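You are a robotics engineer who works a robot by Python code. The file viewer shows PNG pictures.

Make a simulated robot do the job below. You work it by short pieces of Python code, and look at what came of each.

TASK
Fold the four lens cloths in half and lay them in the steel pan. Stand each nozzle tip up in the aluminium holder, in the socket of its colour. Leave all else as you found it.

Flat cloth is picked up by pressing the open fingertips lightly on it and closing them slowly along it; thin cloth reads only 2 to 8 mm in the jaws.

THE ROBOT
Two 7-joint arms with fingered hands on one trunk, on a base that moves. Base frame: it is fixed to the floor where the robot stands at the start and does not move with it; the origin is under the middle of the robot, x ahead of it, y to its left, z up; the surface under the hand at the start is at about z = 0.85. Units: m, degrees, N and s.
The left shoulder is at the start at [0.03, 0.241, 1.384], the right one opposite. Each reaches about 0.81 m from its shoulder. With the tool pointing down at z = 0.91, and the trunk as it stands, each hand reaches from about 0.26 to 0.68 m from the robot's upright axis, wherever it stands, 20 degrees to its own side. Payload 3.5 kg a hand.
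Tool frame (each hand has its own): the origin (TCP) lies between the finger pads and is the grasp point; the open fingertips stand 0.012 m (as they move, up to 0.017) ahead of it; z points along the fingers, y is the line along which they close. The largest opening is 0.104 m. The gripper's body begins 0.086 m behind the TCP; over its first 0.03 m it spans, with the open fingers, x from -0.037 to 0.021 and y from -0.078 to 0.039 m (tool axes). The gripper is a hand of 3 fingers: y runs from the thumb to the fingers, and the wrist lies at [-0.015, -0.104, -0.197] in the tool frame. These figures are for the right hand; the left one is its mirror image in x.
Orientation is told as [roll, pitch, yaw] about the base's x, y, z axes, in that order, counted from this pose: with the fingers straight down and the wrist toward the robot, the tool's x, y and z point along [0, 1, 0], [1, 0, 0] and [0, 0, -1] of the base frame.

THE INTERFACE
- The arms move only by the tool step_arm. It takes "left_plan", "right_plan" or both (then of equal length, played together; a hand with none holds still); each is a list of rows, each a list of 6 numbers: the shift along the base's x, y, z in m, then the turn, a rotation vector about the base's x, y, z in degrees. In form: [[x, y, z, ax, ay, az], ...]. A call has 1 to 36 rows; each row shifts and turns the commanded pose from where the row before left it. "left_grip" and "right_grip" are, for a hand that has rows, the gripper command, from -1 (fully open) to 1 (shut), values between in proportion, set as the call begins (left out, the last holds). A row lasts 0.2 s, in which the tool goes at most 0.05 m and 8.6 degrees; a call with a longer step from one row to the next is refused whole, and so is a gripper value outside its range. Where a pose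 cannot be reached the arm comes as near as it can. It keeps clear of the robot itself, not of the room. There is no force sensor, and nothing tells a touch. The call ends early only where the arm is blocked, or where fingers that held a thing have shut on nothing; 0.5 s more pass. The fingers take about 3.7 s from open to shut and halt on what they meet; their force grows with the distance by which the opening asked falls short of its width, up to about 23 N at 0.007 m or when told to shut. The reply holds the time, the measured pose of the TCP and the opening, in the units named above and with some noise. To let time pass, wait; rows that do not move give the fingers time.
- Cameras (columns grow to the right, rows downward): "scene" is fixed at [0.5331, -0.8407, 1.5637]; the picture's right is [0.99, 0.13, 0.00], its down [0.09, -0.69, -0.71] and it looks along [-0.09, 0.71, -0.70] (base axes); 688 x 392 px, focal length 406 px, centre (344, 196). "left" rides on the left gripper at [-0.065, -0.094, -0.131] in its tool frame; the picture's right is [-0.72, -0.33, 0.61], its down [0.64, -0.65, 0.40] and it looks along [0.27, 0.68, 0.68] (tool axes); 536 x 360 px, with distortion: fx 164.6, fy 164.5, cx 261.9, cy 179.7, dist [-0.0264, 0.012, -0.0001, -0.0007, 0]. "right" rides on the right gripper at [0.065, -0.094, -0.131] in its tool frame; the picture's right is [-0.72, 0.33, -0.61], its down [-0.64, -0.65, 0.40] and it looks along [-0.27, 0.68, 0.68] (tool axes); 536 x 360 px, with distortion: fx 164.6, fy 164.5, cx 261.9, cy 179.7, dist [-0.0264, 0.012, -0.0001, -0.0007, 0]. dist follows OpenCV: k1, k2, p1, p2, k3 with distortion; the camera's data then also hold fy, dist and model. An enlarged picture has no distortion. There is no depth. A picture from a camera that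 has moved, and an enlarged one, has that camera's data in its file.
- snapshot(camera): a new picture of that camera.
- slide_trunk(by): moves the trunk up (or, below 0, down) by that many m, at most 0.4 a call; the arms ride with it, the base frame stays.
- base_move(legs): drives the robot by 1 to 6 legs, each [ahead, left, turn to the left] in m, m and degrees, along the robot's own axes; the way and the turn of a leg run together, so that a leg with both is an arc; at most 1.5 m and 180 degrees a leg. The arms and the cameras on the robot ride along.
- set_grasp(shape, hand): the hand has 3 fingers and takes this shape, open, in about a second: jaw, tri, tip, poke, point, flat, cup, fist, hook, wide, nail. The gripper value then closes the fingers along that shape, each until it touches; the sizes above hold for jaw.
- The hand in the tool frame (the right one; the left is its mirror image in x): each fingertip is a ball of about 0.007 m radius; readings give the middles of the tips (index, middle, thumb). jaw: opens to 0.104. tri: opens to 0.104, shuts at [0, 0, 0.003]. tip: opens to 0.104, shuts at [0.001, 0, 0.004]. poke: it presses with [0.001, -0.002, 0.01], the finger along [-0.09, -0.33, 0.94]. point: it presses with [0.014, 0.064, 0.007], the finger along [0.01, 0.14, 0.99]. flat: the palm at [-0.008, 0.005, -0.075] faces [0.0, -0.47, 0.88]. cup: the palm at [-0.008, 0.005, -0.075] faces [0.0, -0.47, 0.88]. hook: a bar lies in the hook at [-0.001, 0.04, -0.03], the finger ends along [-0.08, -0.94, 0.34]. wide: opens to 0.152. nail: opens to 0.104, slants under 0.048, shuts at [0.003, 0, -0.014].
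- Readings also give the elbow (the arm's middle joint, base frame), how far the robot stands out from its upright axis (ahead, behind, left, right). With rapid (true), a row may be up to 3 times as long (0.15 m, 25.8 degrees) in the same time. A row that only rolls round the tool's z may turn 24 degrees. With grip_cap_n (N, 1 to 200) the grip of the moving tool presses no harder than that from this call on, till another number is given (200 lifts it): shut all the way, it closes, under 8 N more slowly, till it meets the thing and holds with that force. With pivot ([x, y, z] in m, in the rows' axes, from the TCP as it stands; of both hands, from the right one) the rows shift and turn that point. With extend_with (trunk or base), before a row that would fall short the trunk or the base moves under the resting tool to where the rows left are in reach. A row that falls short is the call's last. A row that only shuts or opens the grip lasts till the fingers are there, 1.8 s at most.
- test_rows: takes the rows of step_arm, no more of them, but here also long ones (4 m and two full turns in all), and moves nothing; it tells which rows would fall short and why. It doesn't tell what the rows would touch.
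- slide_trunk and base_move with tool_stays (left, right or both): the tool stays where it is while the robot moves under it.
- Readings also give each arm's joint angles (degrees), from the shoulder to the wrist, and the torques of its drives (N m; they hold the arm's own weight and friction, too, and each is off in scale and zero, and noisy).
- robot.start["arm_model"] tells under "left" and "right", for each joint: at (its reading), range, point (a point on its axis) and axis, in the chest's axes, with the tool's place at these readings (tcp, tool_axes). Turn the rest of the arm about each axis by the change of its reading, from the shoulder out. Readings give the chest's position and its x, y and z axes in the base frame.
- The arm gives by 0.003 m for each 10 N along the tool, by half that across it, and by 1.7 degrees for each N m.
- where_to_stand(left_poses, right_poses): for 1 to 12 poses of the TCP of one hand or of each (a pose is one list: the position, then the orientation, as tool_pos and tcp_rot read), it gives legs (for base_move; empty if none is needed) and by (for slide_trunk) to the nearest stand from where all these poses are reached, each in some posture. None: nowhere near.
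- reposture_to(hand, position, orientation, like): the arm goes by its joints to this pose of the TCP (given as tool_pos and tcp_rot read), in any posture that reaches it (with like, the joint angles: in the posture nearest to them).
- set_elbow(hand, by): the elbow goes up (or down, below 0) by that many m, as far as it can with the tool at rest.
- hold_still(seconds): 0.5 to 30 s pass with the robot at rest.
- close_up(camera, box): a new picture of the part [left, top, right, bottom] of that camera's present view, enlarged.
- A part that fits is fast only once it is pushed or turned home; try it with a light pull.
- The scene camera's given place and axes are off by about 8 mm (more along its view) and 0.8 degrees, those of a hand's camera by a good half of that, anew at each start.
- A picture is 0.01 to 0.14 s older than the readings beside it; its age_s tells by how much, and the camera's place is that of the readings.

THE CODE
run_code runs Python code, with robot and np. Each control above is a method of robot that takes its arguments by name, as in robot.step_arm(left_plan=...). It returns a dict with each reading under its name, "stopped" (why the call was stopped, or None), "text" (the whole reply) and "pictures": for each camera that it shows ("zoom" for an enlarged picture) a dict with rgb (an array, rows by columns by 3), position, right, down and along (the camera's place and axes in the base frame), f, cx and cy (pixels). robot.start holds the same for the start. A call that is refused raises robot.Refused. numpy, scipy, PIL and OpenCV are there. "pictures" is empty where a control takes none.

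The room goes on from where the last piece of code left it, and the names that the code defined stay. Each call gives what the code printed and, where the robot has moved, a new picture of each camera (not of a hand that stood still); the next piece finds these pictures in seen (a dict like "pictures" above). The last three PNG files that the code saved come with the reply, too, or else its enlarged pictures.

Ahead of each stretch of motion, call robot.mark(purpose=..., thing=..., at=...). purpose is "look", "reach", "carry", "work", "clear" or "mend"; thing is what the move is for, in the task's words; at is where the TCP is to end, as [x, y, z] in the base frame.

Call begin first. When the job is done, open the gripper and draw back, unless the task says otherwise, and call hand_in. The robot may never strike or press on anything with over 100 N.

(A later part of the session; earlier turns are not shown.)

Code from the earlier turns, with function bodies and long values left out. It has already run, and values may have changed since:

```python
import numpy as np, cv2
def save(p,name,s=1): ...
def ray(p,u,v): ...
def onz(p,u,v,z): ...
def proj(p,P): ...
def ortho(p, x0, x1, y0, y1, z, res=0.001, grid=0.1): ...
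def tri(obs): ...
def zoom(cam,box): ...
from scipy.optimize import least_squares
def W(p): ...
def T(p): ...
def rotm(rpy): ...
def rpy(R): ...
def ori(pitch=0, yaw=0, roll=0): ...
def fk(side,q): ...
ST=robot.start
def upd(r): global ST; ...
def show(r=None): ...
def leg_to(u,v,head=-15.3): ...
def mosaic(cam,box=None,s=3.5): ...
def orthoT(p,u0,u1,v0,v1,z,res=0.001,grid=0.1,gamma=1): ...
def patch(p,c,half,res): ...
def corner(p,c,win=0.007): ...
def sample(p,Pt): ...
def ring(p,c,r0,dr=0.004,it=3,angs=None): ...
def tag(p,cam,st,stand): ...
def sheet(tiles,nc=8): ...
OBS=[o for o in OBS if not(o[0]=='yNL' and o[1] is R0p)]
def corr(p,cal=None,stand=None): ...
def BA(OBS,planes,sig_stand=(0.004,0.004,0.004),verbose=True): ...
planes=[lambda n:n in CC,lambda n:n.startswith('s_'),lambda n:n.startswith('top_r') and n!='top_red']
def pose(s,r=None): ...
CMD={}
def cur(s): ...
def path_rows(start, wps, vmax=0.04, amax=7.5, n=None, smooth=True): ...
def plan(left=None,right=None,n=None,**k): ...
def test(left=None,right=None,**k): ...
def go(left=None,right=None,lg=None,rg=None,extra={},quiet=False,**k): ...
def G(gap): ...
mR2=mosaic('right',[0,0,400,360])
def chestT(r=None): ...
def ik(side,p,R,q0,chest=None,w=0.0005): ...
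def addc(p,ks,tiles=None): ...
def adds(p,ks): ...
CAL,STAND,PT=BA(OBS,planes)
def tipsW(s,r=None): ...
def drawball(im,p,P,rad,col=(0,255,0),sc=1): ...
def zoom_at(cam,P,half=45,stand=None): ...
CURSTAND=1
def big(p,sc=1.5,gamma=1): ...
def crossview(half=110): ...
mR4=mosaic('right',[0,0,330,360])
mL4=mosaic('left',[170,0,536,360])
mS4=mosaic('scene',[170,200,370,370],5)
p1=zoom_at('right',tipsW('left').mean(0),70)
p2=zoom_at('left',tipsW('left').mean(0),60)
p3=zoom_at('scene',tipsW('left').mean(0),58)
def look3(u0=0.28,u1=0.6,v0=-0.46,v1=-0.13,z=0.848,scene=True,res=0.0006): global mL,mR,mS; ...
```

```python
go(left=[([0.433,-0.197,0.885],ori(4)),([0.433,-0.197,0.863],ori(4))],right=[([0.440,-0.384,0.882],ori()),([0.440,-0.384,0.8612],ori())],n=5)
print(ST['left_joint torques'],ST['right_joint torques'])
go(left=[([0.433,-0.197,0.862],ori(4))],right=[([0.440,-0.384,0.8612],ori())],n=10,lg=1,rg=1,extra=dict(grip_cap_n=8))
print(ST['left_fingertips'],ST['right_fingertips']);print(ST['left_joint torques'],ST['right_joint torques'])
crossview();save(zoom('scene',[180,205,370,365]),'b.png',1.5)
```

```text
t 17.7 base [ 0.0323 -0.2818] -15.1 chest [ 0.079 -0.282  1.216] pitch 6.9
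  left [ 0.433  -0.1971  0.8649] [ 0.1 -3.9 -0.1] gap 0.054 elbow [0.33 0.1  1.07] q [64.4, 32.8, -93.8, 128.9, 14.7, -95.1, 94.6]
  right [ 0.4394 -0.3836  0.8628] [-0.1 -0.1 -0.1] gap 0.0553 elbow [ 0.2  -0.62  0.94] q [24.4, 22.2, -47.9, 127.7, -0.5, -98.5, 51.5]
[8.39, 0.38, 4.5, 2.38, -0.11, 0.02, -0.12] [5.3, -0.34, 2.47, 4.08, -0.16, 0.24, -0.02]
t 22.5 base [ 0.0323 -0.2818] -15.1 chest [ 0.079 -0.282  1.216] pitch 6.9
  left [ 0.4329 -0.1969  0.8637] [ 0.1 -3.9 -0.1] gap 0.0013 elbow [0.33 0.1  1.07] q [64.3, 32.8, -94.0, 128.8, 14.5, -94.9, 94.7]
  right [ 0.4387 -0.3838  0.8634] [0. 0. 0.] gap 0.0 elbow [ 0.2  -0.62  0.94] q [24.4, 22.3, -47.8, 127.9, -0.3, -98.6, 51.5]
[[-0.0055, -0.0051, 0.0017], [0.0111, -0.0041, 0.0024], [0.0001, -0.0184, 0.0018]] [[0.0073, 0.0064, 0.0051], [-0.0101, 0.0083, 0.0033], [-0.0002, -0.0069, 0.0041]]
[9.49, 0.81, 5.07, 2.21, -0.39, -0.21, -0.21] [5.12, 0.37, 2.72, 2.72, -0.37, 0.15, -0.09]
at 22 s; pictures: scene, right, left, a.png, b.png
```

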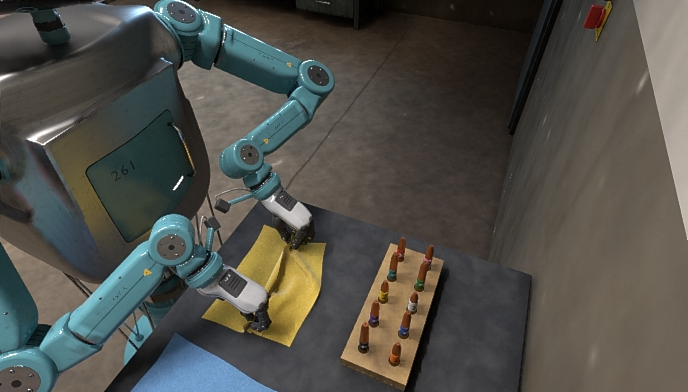

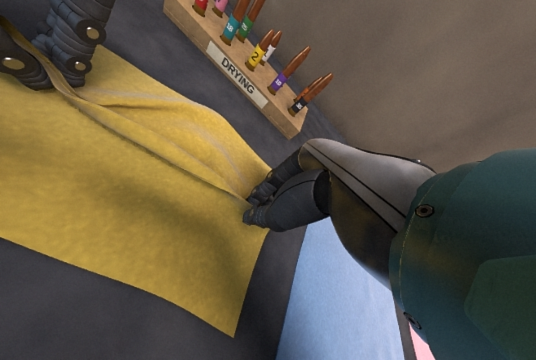

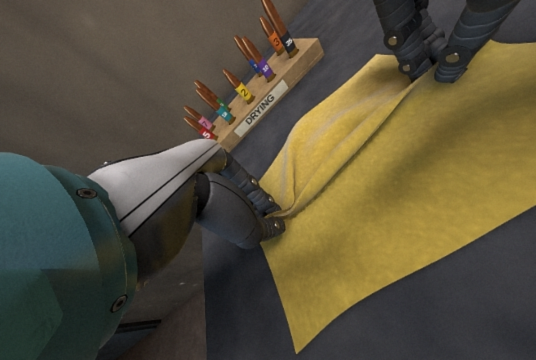

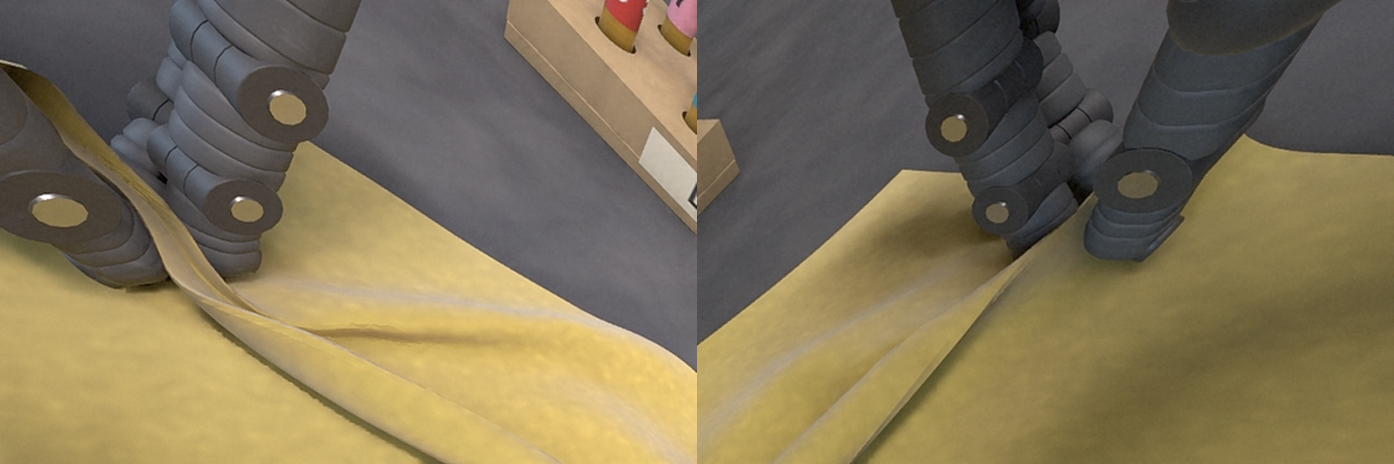

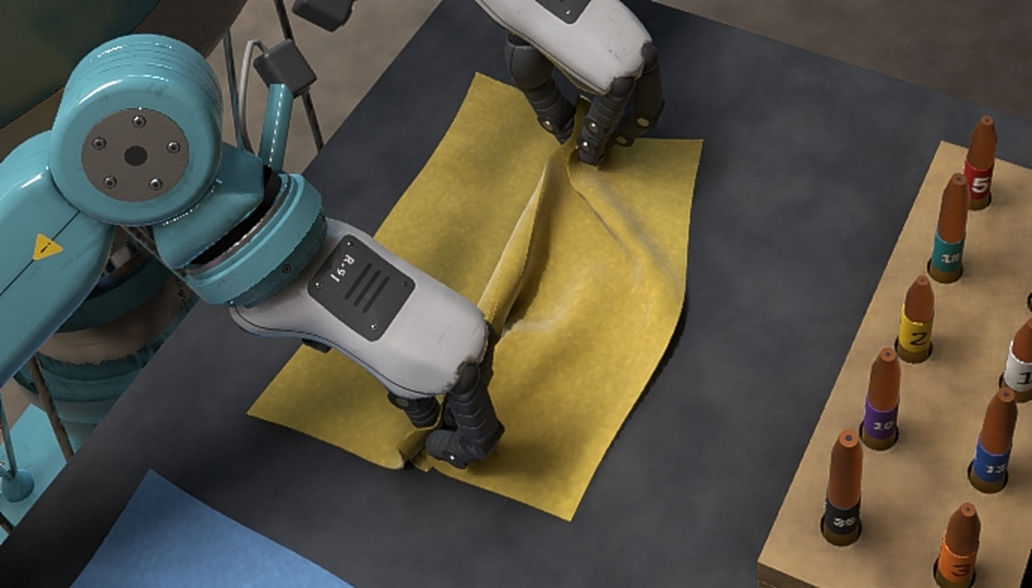

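```python
p1=zoom_at('left',tipsW('right').mean(0),50);p2=zoom_at('right',tipsW('right').mean(0),45);p3=zoom_at('scene',tipsW('right').mean(0),45)
save(np.hstack([big(p1,1.5,.7),big(p2,1.5,.7)]),'b.png');save(big(p3,1.5,.7),'c.png')
```

```text
at 22 s; pictures: b.png, c.png
```

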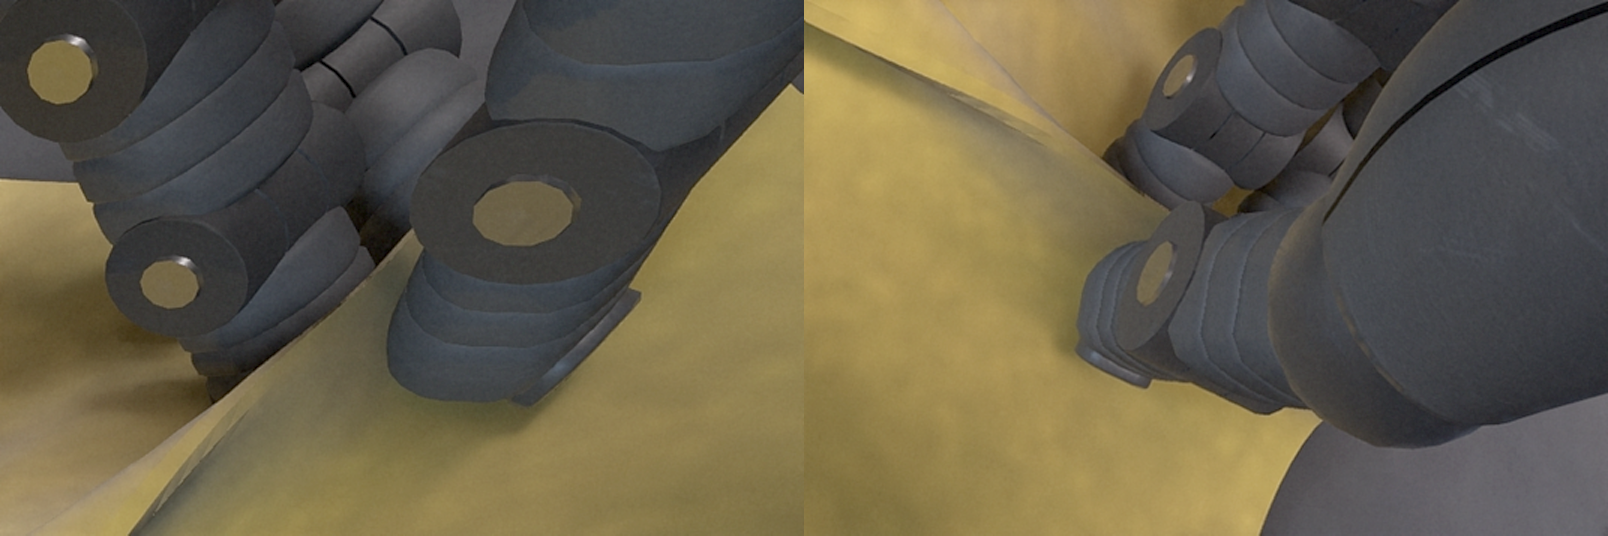

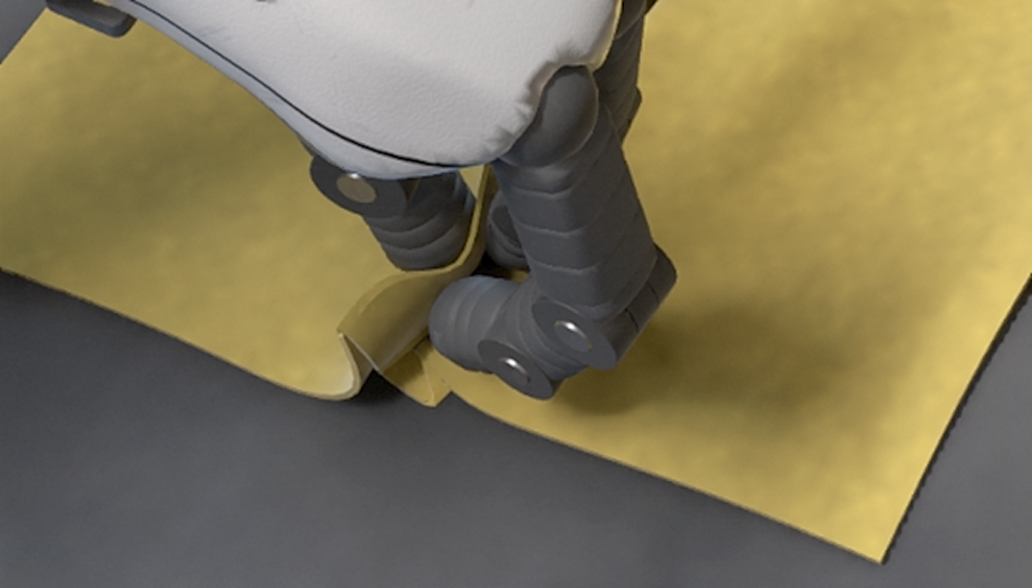

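```python
robot.mark(purpose='work',thing='yellow lens cloth',at=list(W([0.44,-0.386,0.925])))
go(left=[([0.436,-0.197,0.925],ori(2))],right=[([0.44,-0.386,0.925],ori(2))],n=6)
print(ST['left_fingertips'],ST['right_fingertips'])
crossview(130);save(zoom('scene',[170,180,380,365]),'b.png',1.5)
```

```text
t 24.1 base [ 0.0323 -0.2818] -15.1 chest [ 0.08  -0.282  1.214] pitch 6.9
  left [ 0.4357 -0.1965  0.9254] [ 0.3 -1.8 -0.1] gap 0.0013 elbow [0.34 0.1  1.1 ] q [70.9, 32.5, -86.4, 133.8, 27.6, -101.6, 92.3]
  right [ 0.4396 -0.3861  0.9256] [ 0.2 -1.8 -0.1] gap 0.0 elbow [ 0.23 -0.61  0.96] q [30.8, 20.1, -45.4, 135.0, 3.1, -110.1, 49.8]
[[-0.0055, -0.0051, 0.0017], [0.0111, -0.0041, 0.0024], [0.0001, -0.0184, 0.0018]] [[0.0073, 0.0064, 0.0051], [-0.0107, 0.007, 0.0029], [-0.0002, -0.0069, 0.0041]]
at 25 s; pictures: scene, right, left, a.png, b.png
```

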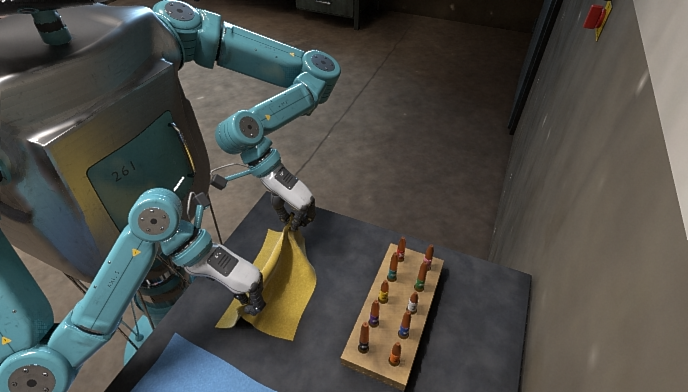

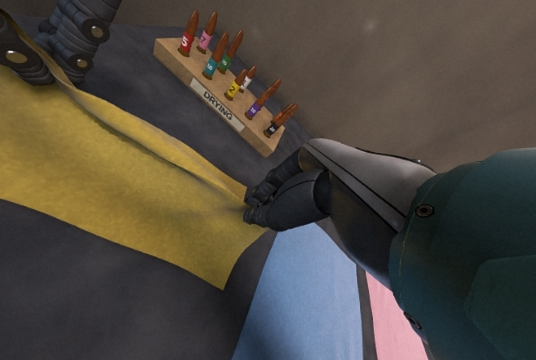

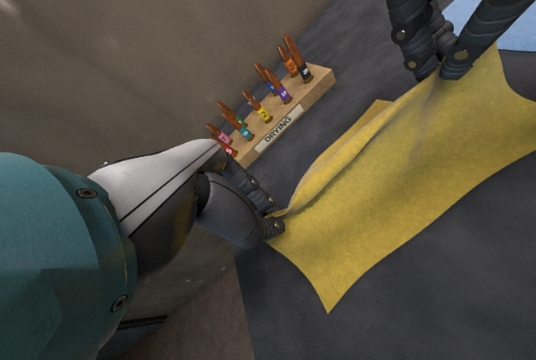

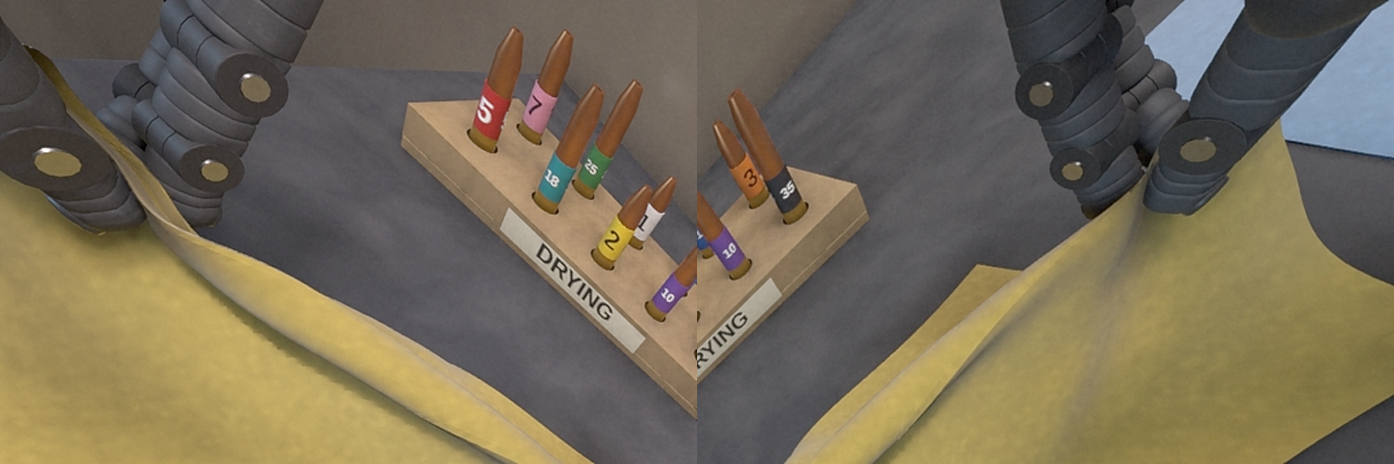

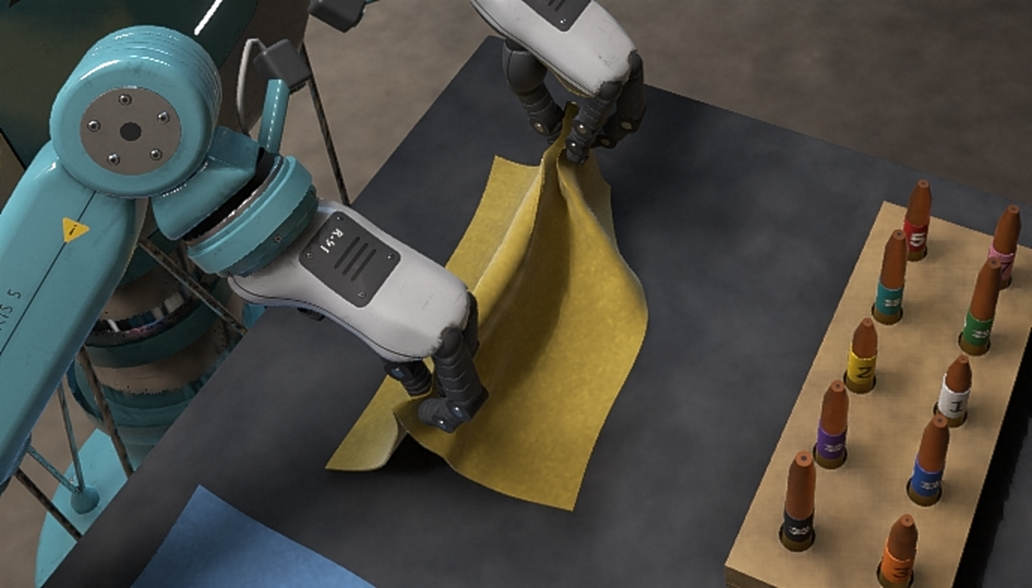

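```python
L=[([0.455,-0.197,0.97],ori(5)),([0.51,-0.197,1.02],ori(8))];R_=[([0.452,-0.387,0.97],ori(5)),([0.50,-0.387,1.02],ori(8))]
r=test(left=L,right=R_,vmax=0.022)
if 'every row is in reach' in r['text']:
    robot.mark(purpose='carry',thing='yellow lens cloth',at=list(W([0.50,-0.387,1.02])))
    go(left=L,right=R_,vmax=0.022)
    print(ST['left_fingertips'],ST['right_fingertips'])
    save(zoom('scene',[170,120,420,340]),'b.png',1.5)
```

```text
7 rows: every row is in reach
left fingertips at the last pose, as now bent (base frame): [[0.434, -0.328, 1.019], [0.439, -0.312, 1.018], [0.423, -0.319, 1.016]]
right fingertips at the last pose, as now bent (base frame): [[0.388, -0.5, 1.016], [0.384, -0.517, 1.018], [0.375, -0.503, 1.016]]
t 26.6 base [ 0.0323 -0.2818] -15.1 chest [ 0.08  -0.282  1.215] pitch 6.9
  left [ 0.5106 -0.1965  1.021 ] [ 0.  -7.9  0.3] gap 0.0013 elbow [0.36 0.09 1.15] q [82.3, 31.7, -76.9, 126.4, 37.2, -100.3, 84.0]
  right [ 0.4997 -0.387   1.0209] [ 0.  -8.1 -0. ] gap 0.0 elbow [ 0.31 -0.6   1.01] q [50.3, 19.1, -43.3, 130.6, 14.0, -115.2, 51.2]
[[-0.0055, -0.0051, 0.0017], [0.0111, -0.0041, 0.0024], [0.0001, -0.0184, 0.0018]] [[0.0073, 0.0064, 0.0051], [-0.0107, 0.007, 0.0029], [0.0002, -0.0067, 0.0035]]
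at 27 s; pictures: scene, right, left, b.png
```

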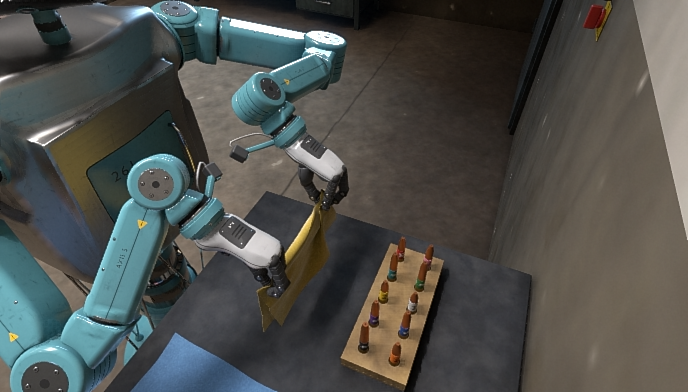

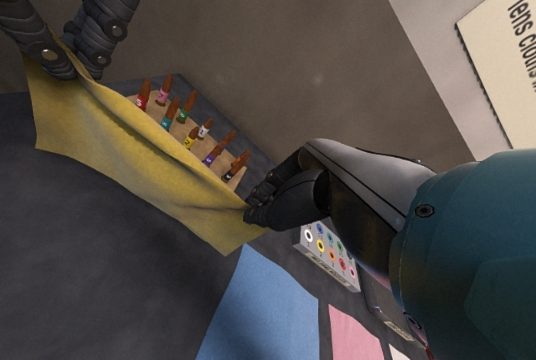

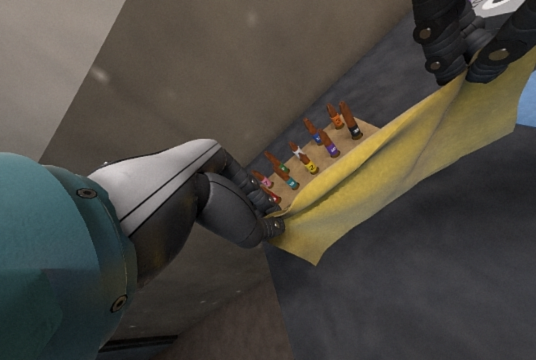

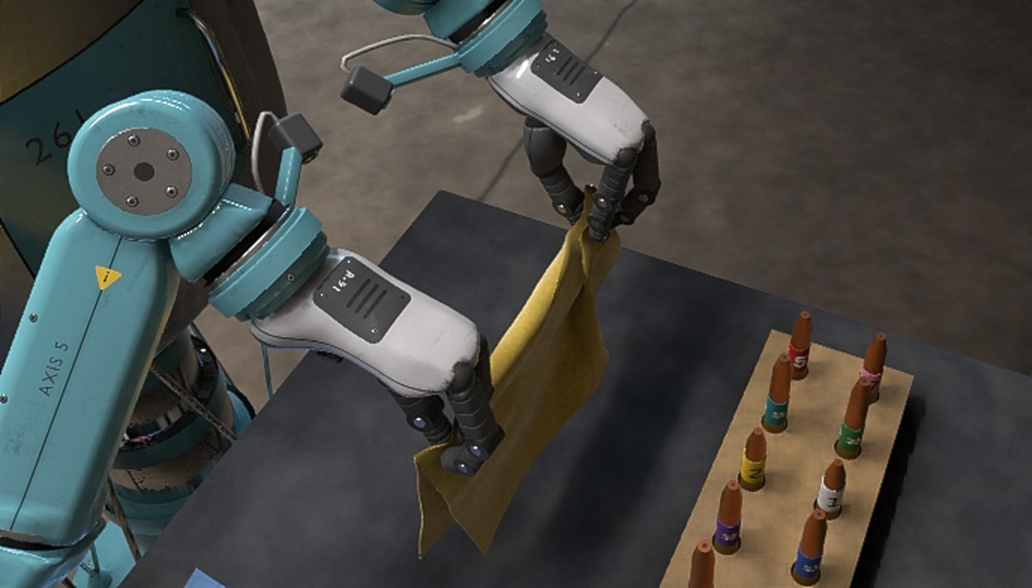

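```python
def snap(cam):
    p=robot.snapshot(camera=cam)['pictures'][cam];p['cam']=cam;p['st']=ST;p['stand']=0 if cam=='scene' else CURSTAND;return p
sr,sl=corr(snap('right')),corr(snap('left'));zs=zoom('scene',[170,120,420,340]);zs['cam']='scene';zs['stand']=0;zs=corr(zs)
for n,obs in(('NL',[(sr,36,148),(sl,317,265)]),('NR',[(sr,226,256),(sl,517,125),(zs,421/1.5,558/1.5)])):
    P,e=tri(obs);print(n,T(P).round(3),np.round(e,4))
for n,uv,v in(('FR',(487,553),-0.40),('Fmid',(607,365),-0.24)):
    o,d=ray(zs,uv[0]/1.5,uv[1]/1.5);o,d=T(o),T(d)
    print(n,[(o+d*(vv-o[1])/d[1]).round(3) for vv in(v-0.015,v,v+0.015)])
lg=leg_to(0.04,-1.13);print(lg)
robot.mark(purpose='carry',thing='yellow lens cloth',at=list(W([0.51,-1.235,1.02])))
CMD.clear();r=upd(robot.base_move(legs=[lg]));show();CURSTAND=2
```

```text
NL [ 0.485 -0.178  0.898] [0.0002 0.0002]
NR [ 0.488 -0.421  0.922] [0.0017 0.0022 0.0025]
FR [array([ 0.533, -0.415,  0.951]), array([ 0.52 , -0.4  ,  0.915]), array([ 0.508, -0.385,  0.878])]
Fmid [array([ 0.538, -0.255,  0.943]), array([ 0.531, -0.24 ,  0.92 ]), array([ 0.523, -0.225,  0.898])]
[0.0062248069715431335, -0.8482478267804848, -0.20000000000000107]
t 32.1 base [ 0.0416 -1.1316] -15.3 chest [ 0.084 -1.135  1.215] pitch 6.9
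  left [ 0.5149 -1.0491  1.0209] [ 0.  -8.   0.4] gap 0.0013 elbow [ 0.37 -0.76  1.15] q [82.2, 31.7, -77.0, 126.5, 37.1, -100.3, 84.1]
  right [ 0.5039 -1.2398  1.0205] [ 0.1 -8.1  0. ] gap 0.0 elbow [ 0.32 -1.46  1.01] q [50.2, 19.2, -43.3, 130.7, 13.9, -115.1, 51.2]
at 32 s; pictures: scene, right, left, 246_zoom.png
```

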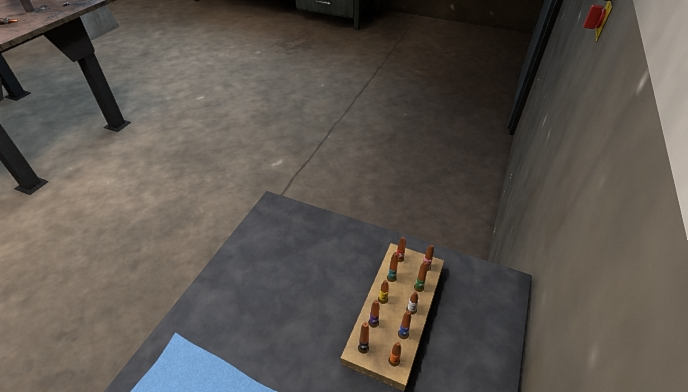

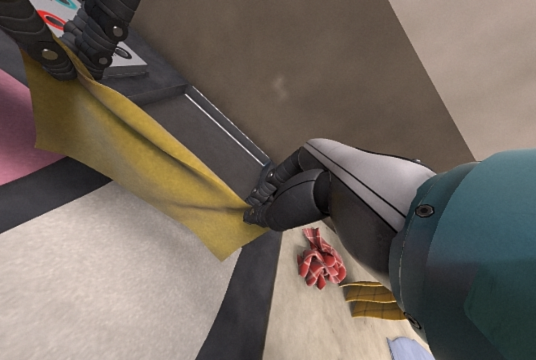

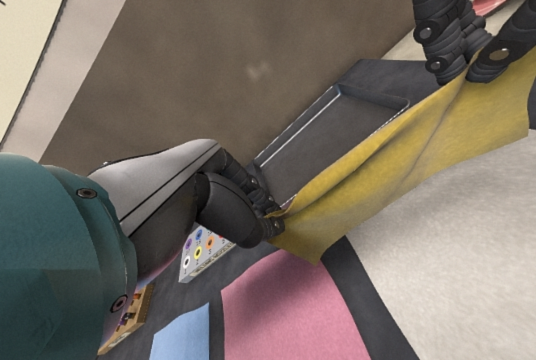

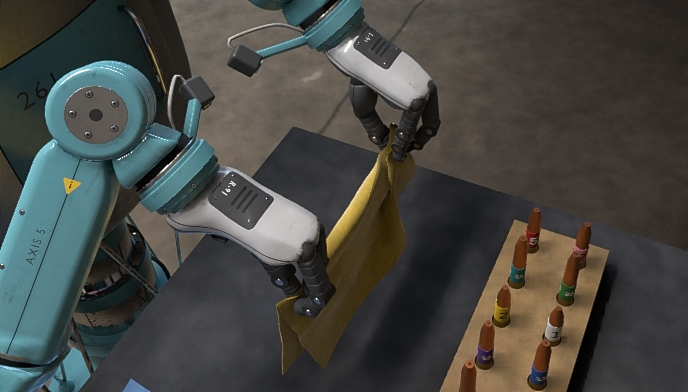

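```python
import inspect
ZPRIOR={'yFR':(0.8515,0.0007)}
def BA(OBS,planes,sig_stand=(0.004,0.004,0.004),verbose=True,extra=None):
    from collections import Counter
    cnt=Counter(o[0] for o in OBS);names=sorted(n for n in cnt if cnt[n]>1)
    ob=[o for o in OBS if cnt[o[0]]>1];stands=sorted({o[1]['stand'] for o in ob}-{0,None})
    X0=np.array([W(PT[n]) if n in PT else tri([(o[1],*o[2]) for o in ob if o[0]==n])[0] for n in names])
    pics={id(o[1]):o[1] for o in ob};cams=['left','right','scene']
    grp={i:[j for j,o in enumerate(ob) if id(o[1])==i] for i in pics}
    idx=np.array([names.index(o[0]) for o in ob]);UV=np.array([o[2] for o in ob]);SG=np.array([o[3] for o in ob])
    def un(x):
        cal={c:x[6*i:6*i+6] for i,c in enumerate(cams)};st={0:np.zeros(3)}
        for i,s in enumerate(stands): st[s]=x[18+3*i:21+3*i]
        return cal,st,x[18+3*len(stands):].reshape(-1,3)
    def f(x):
        cal,st,X=un(x);e=np.zeros((len(ob),2))
        for i,js in grp.items(): e[js]=(proj(corr(pics[i],cal,st),X[idx[js]])-UV[js])/SG[js,None]
        r=[e.ravel()]
        for c in cams:
            k=1 if c=='scene' else .55;r+=[cal[c][:3]/(0.006*k),cal[c][3:]/(np.radians(0.55)*k)]
        for s in stands: r.append(st[s]/np.array(sig_stand))
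        for pl in planes:
            zz=np.array([X[i,2] for i,n in enumerate(names) if pl(n)])
            if len(zz): r.append((zz-zz.mean())/0.0002)
        r.append([(X[names.index(n),2]-a)/b for n,(a,b) in ZPRIOR.items() if n in names])
        if extra: r.append(extra(cal,st,dict(zip(names,X))))
        return np.concatenate(r)
    x0=np.concatenate([CAL[c] for c in cams]+[STAND.get(s,np.zeros(3)) for s in stands]+[X0.ravel()])
    s=least_squares(f,x0,x_scale=0.001,loss='soft_l1',f_scale=2)
    cal,st,X=un(s.x);cov=np.linalg.pinv(s.jac.T@s.jac);sd=un(np.sqrt(np.diag(cov)))
    e=s.fun[:2*len(ob)].reshape(-1,2);print('rms',np.sqrt((e**2).mean()).round(2),[(ob[j][0],ob[j][1]['cam'],e[j].round(1)) for j in np.argsort(-np.abs(e).max(1))[:4]])
    for c in cams: print(c,(cal[c][:3]*1000).round(1),np.degrees(cal[c][3:]).round(2),'+-',(sd[0][c][:3]*1000).round(1),np.degrees(sd[0][c][3:]).round(2))
    for k in stands: print('stand',k,(st[k][:2]*1000).round(1),np.degrees(st[k][2]).round(2))
    if verbose:
        for i,n in enumerate(names): print(n,T(X[i]).round(4),(sd[2][i]*1000).round(1))
    return cal,st,{n:T(X[i]) for i,n in enumerate(names)}
OBS=[o for o in OBS if not(o[0]=='pFL' and o[1] is mR2)]
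CAL,STAND,PT=BA(OBS,planes,verbose=False)
for k in('yFR','s_white','top_rFL'): print(k,PT[k].round(4))
mR=mosaic('right',[0,0,400,360]);mL=mosaic('left',[100,0,536,360]);mR['stand']=mL['stand']=CURSTAND
save(np.vstack([orthoT(corr(m),0.5,0.92,-1.42,-0.62,0.85,0.0007,0.05,0.7) for m in(mL,mR)]),'a.png')
save(np.vstack([orthoT(corr(m),0.5,0.92,-1.42,-0.62,0.89,0.0007,0.05,0.7) for m in(mL,mR)]),'b.png')
```

```text
rms 0.27 [('yFL', 'left', array([-0.2,  1.3])), ('top_red', 'right', array([0.4, 0.8])), ('top_green', 'left', array([0.2, 0.7])), ('top_rBR', 'right', array([-0.4, -0.7]))]
left [-5.1 -0.7 -2.7] [-0.06  0.38 -0.03] +- [2.2 2.3 1.9] [0.13 0.09 0.14]
right [ 5.   1.6 -3.2] [0.09 0.09 0.25] +- [2.1 2.3 1.9] [0.13 0.09 0.13]
scene [ 5.6 -0.4  3.8] [-0.51  0.   -0.49] +- [3.4 3.1 2.3] [0.2  0.19 0.16]
stand 1 [-1.   1.4] -0.05
yFR [ 0.5659 -0.4163  0.8511]
s_white [ 0.6899 -0.6512  0.8778]
top_rFL [ 0.6217 -0.1242  0.8776]
at 33 s; pictures: a.png, b.png
```

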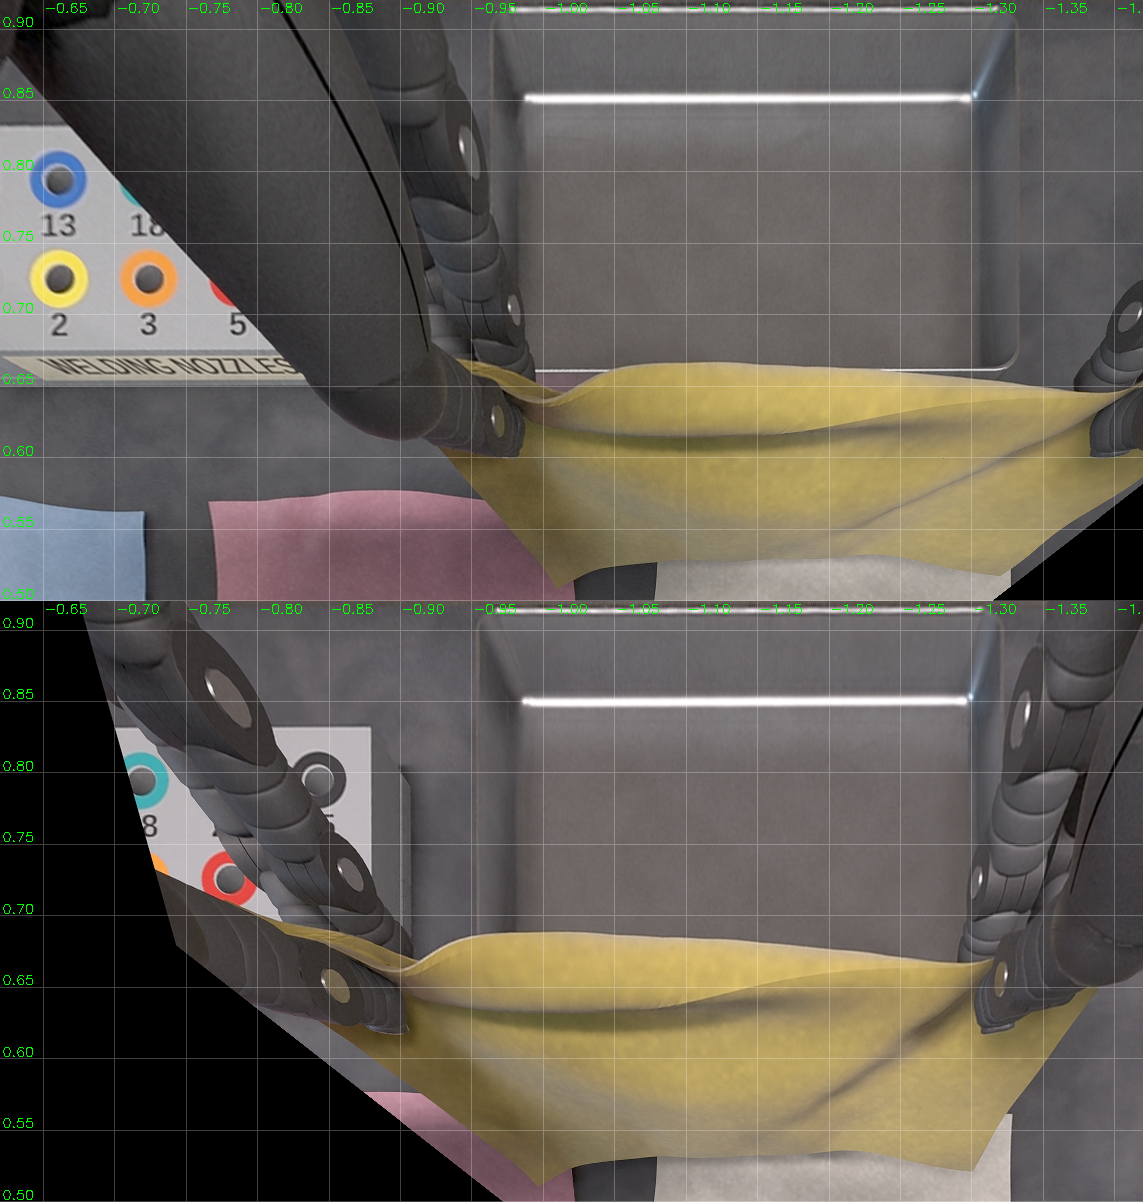

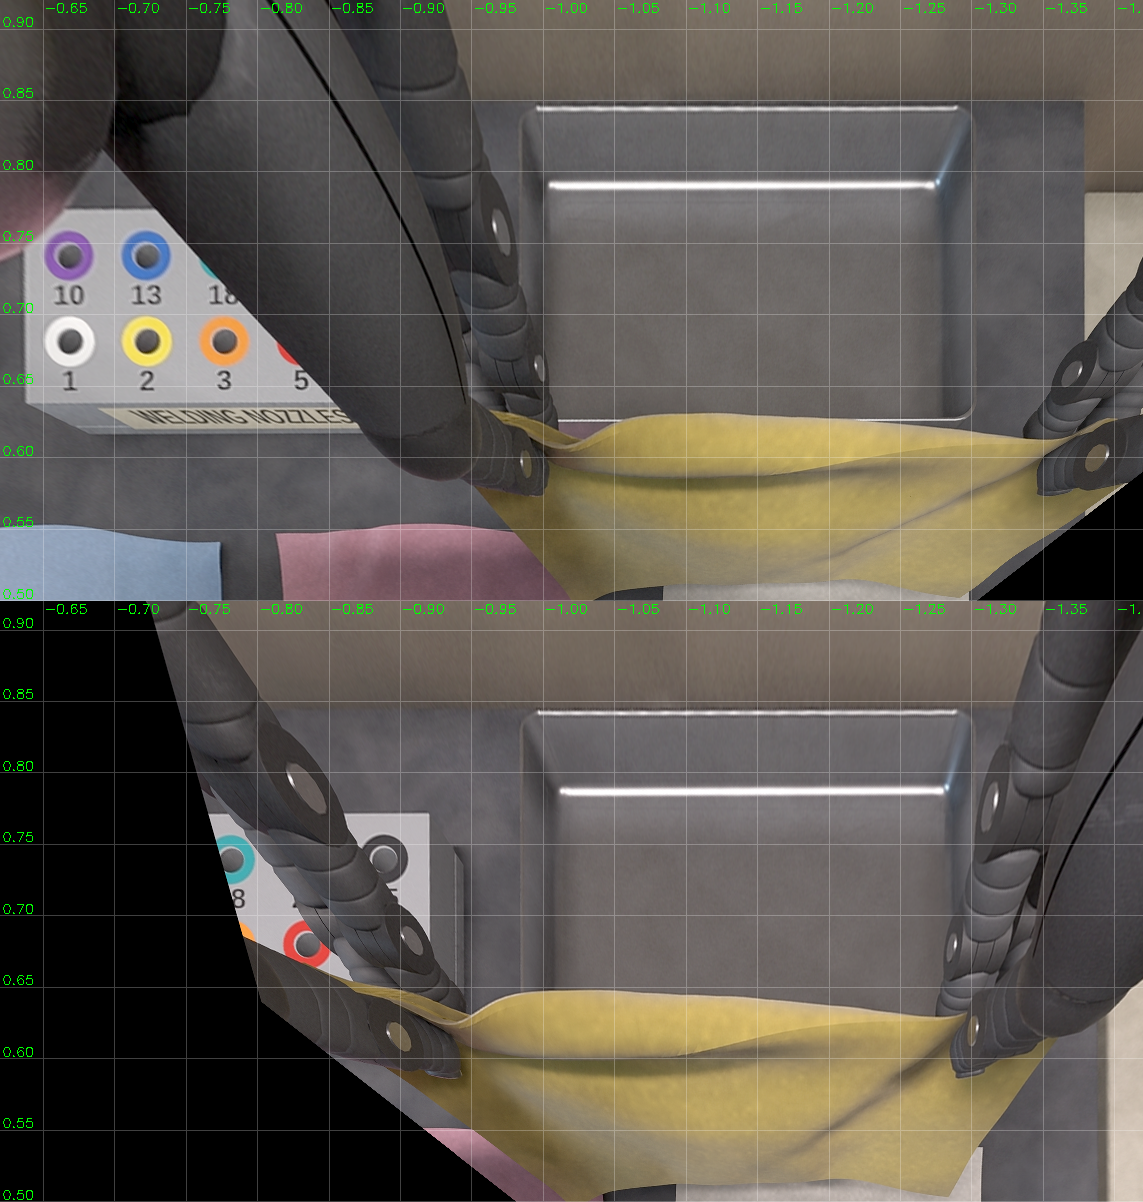

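```python
vl,vr=-1.041,-1.232
def both(wps,dl=(0,0,0),dr=(0,0,0)):
    return dict(left=[(np.array([u,vl,zz])+dl,ori(pi)) for u,zz,pi in wps],right=[(np.array([u,vr,zz])+dr,ori(pi)) for u,zz,pi in wps])
w1=[(0.58,1.04,12),(0.72,1.04,20),(0.80,1.02,25),(0.815,0.99,25)]
w2=[(0.77,0.958,25),(0.735,0.92,18),(0.70,0.877,8)]
r=test(**both(w1+w2,dl=(0.008,0,0)),vmax=0.03)
if 'every row is in reach' in r['text']:
    robot.mark(purpose='carry',thing='yellow lens cloth',at=list(W([0.70,vr,0.877])))
    go(**both(w1,dl=(0.008,0,0)),vmax=0.03)
    mR=mosaic('right',[0,0,400,360]);mL=mosaic('left',[100,0,536,360]);mR['stand']=mL['stand']=CURSTAND
    save(mR,'a.png',0.7);save(mL,'b.png',0.7)
```

```text
20 rows: every row is in reach
left fingertips at the last pose, as now bent (base frame): [[0.403, -1.195, 0.874], [0.408, -1.179, 0.874], [0.391, -1.186, 0.873]]
right fingertips at the last pose, as now bent (base frame): [[0.359, -1.367, 0.873], [0.355, -1.385, 0.875], [0.345, -1.371, 0.872]]
t 36.2 base [ 0.0417 -1.1312] -15.3 chest [ 0.084 -1.134  1.215] pitch 6.9
  left [ 0.8232 -1.0397  0.9899] [ -0.1 -25.    0.1] gap 0.0013 elbow [ 0.4  -0.89  1.15] q [83.1, 5.7, -76.7, 40.9, 23.4, -41.2, 58.4]
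  right [ 0.8146 -1.2305  0.99  ] [ -0.1 -24.8   0.1] gap 0.0 elbow [ 0.38 -1.36  1.1 ] q [71.3, 1.9, -44.0, 46.5, 4.4, -47.0, 40.7]
at 36 s; pictures: scene, right, left, a.png, b.png
```

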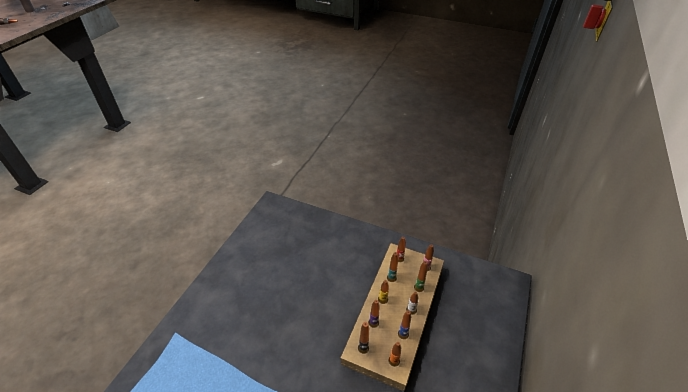

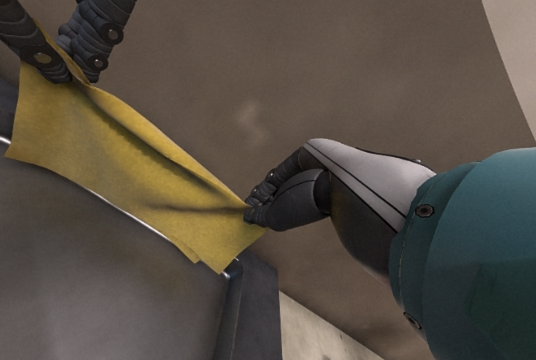

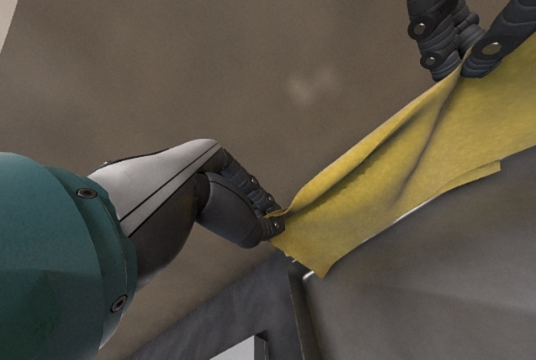

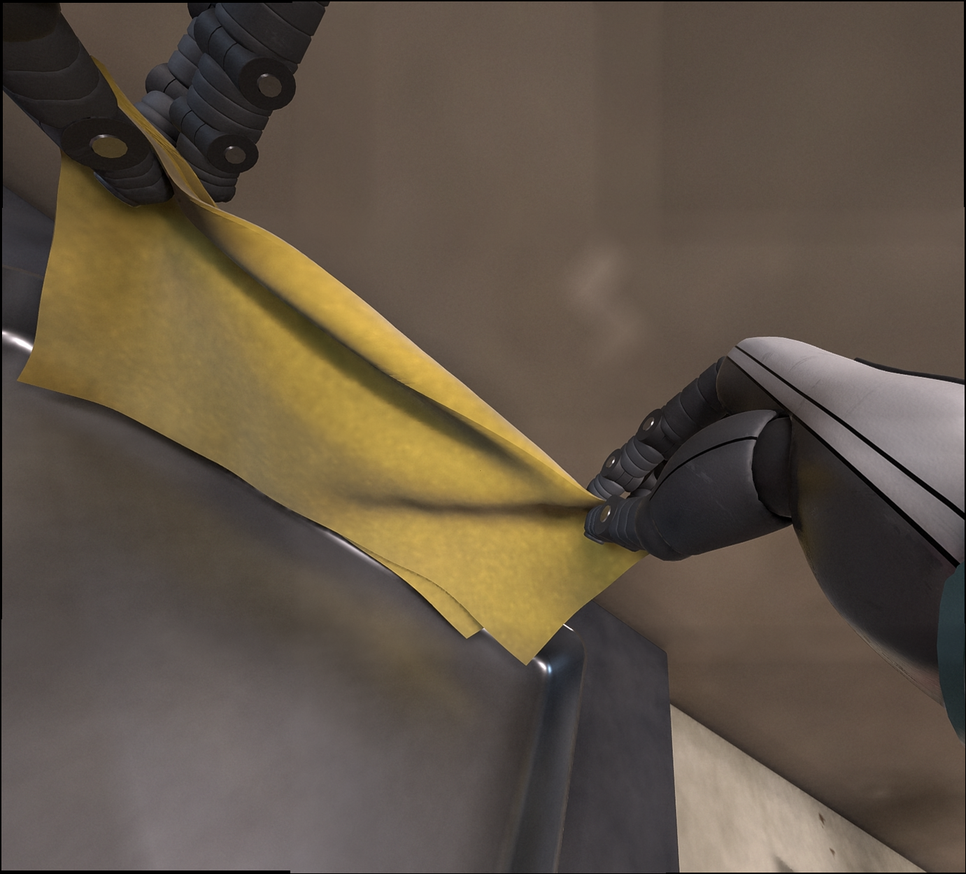

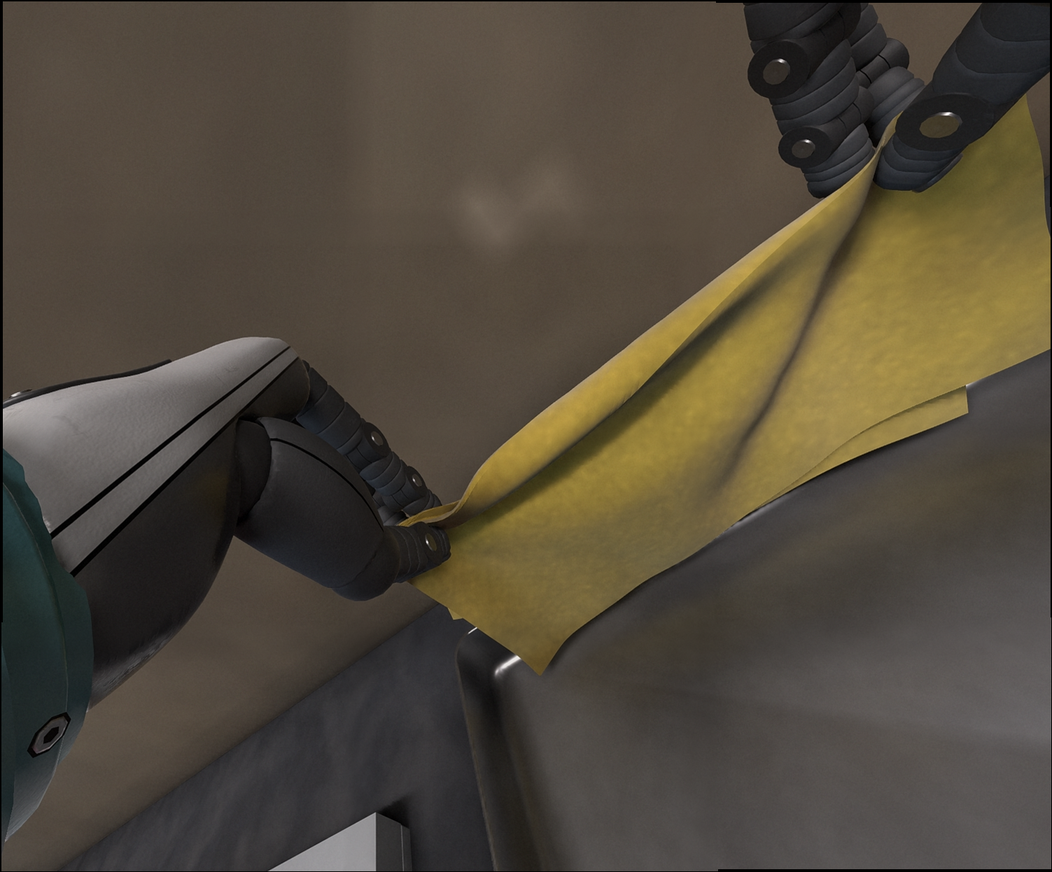

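```python
go(**both(w2,dl=(0.006,0,0)),vmax=0.018)
def lookpan(z=0.856,name='a.png',box=(0.58,0.9,-1.34,-0.94),res=0.0005):
    global mR,mL
    mR=mosaic('right',[0,0,400,360]);mL=mosaic('left',[100,0,536,360]);mR['stand']=mL['stand']=CURSTAND
    save(np.hstack([orthoT(corr(m),*box,z,res,0.05,0.8) for m in(mL,mR)]),name)
lookpan();save(mR,'b.png',0.6);save(mL,'c.png',0.6)
```

```text
t 39.0 base [ 0.0417 -1.1312] -15.3 chest [ 0.084 -1.134  1.215] pitch 6.9
  left [ 0.7055 -1.0395  0.8771] [-0.1 -7.9  0.1] gap 0.0013 elbow [ 0.38 -0.83  1.1 ] q [73.8, 17.6, -81.0, 68.4, 29.1, -58.1, 64.4]
  right [ 0.7001 -1.2308  0.8767] [-0.1 -7.9  0. ] gap 0.0 elbow [ 0.34 -1.4   1.03] q [54.9, 9.4, -45.7, 70.3, 9.6, -66.0, 41.7]
at 39 s; pictures: scene, right, left, a.png, b.png, c.png
```

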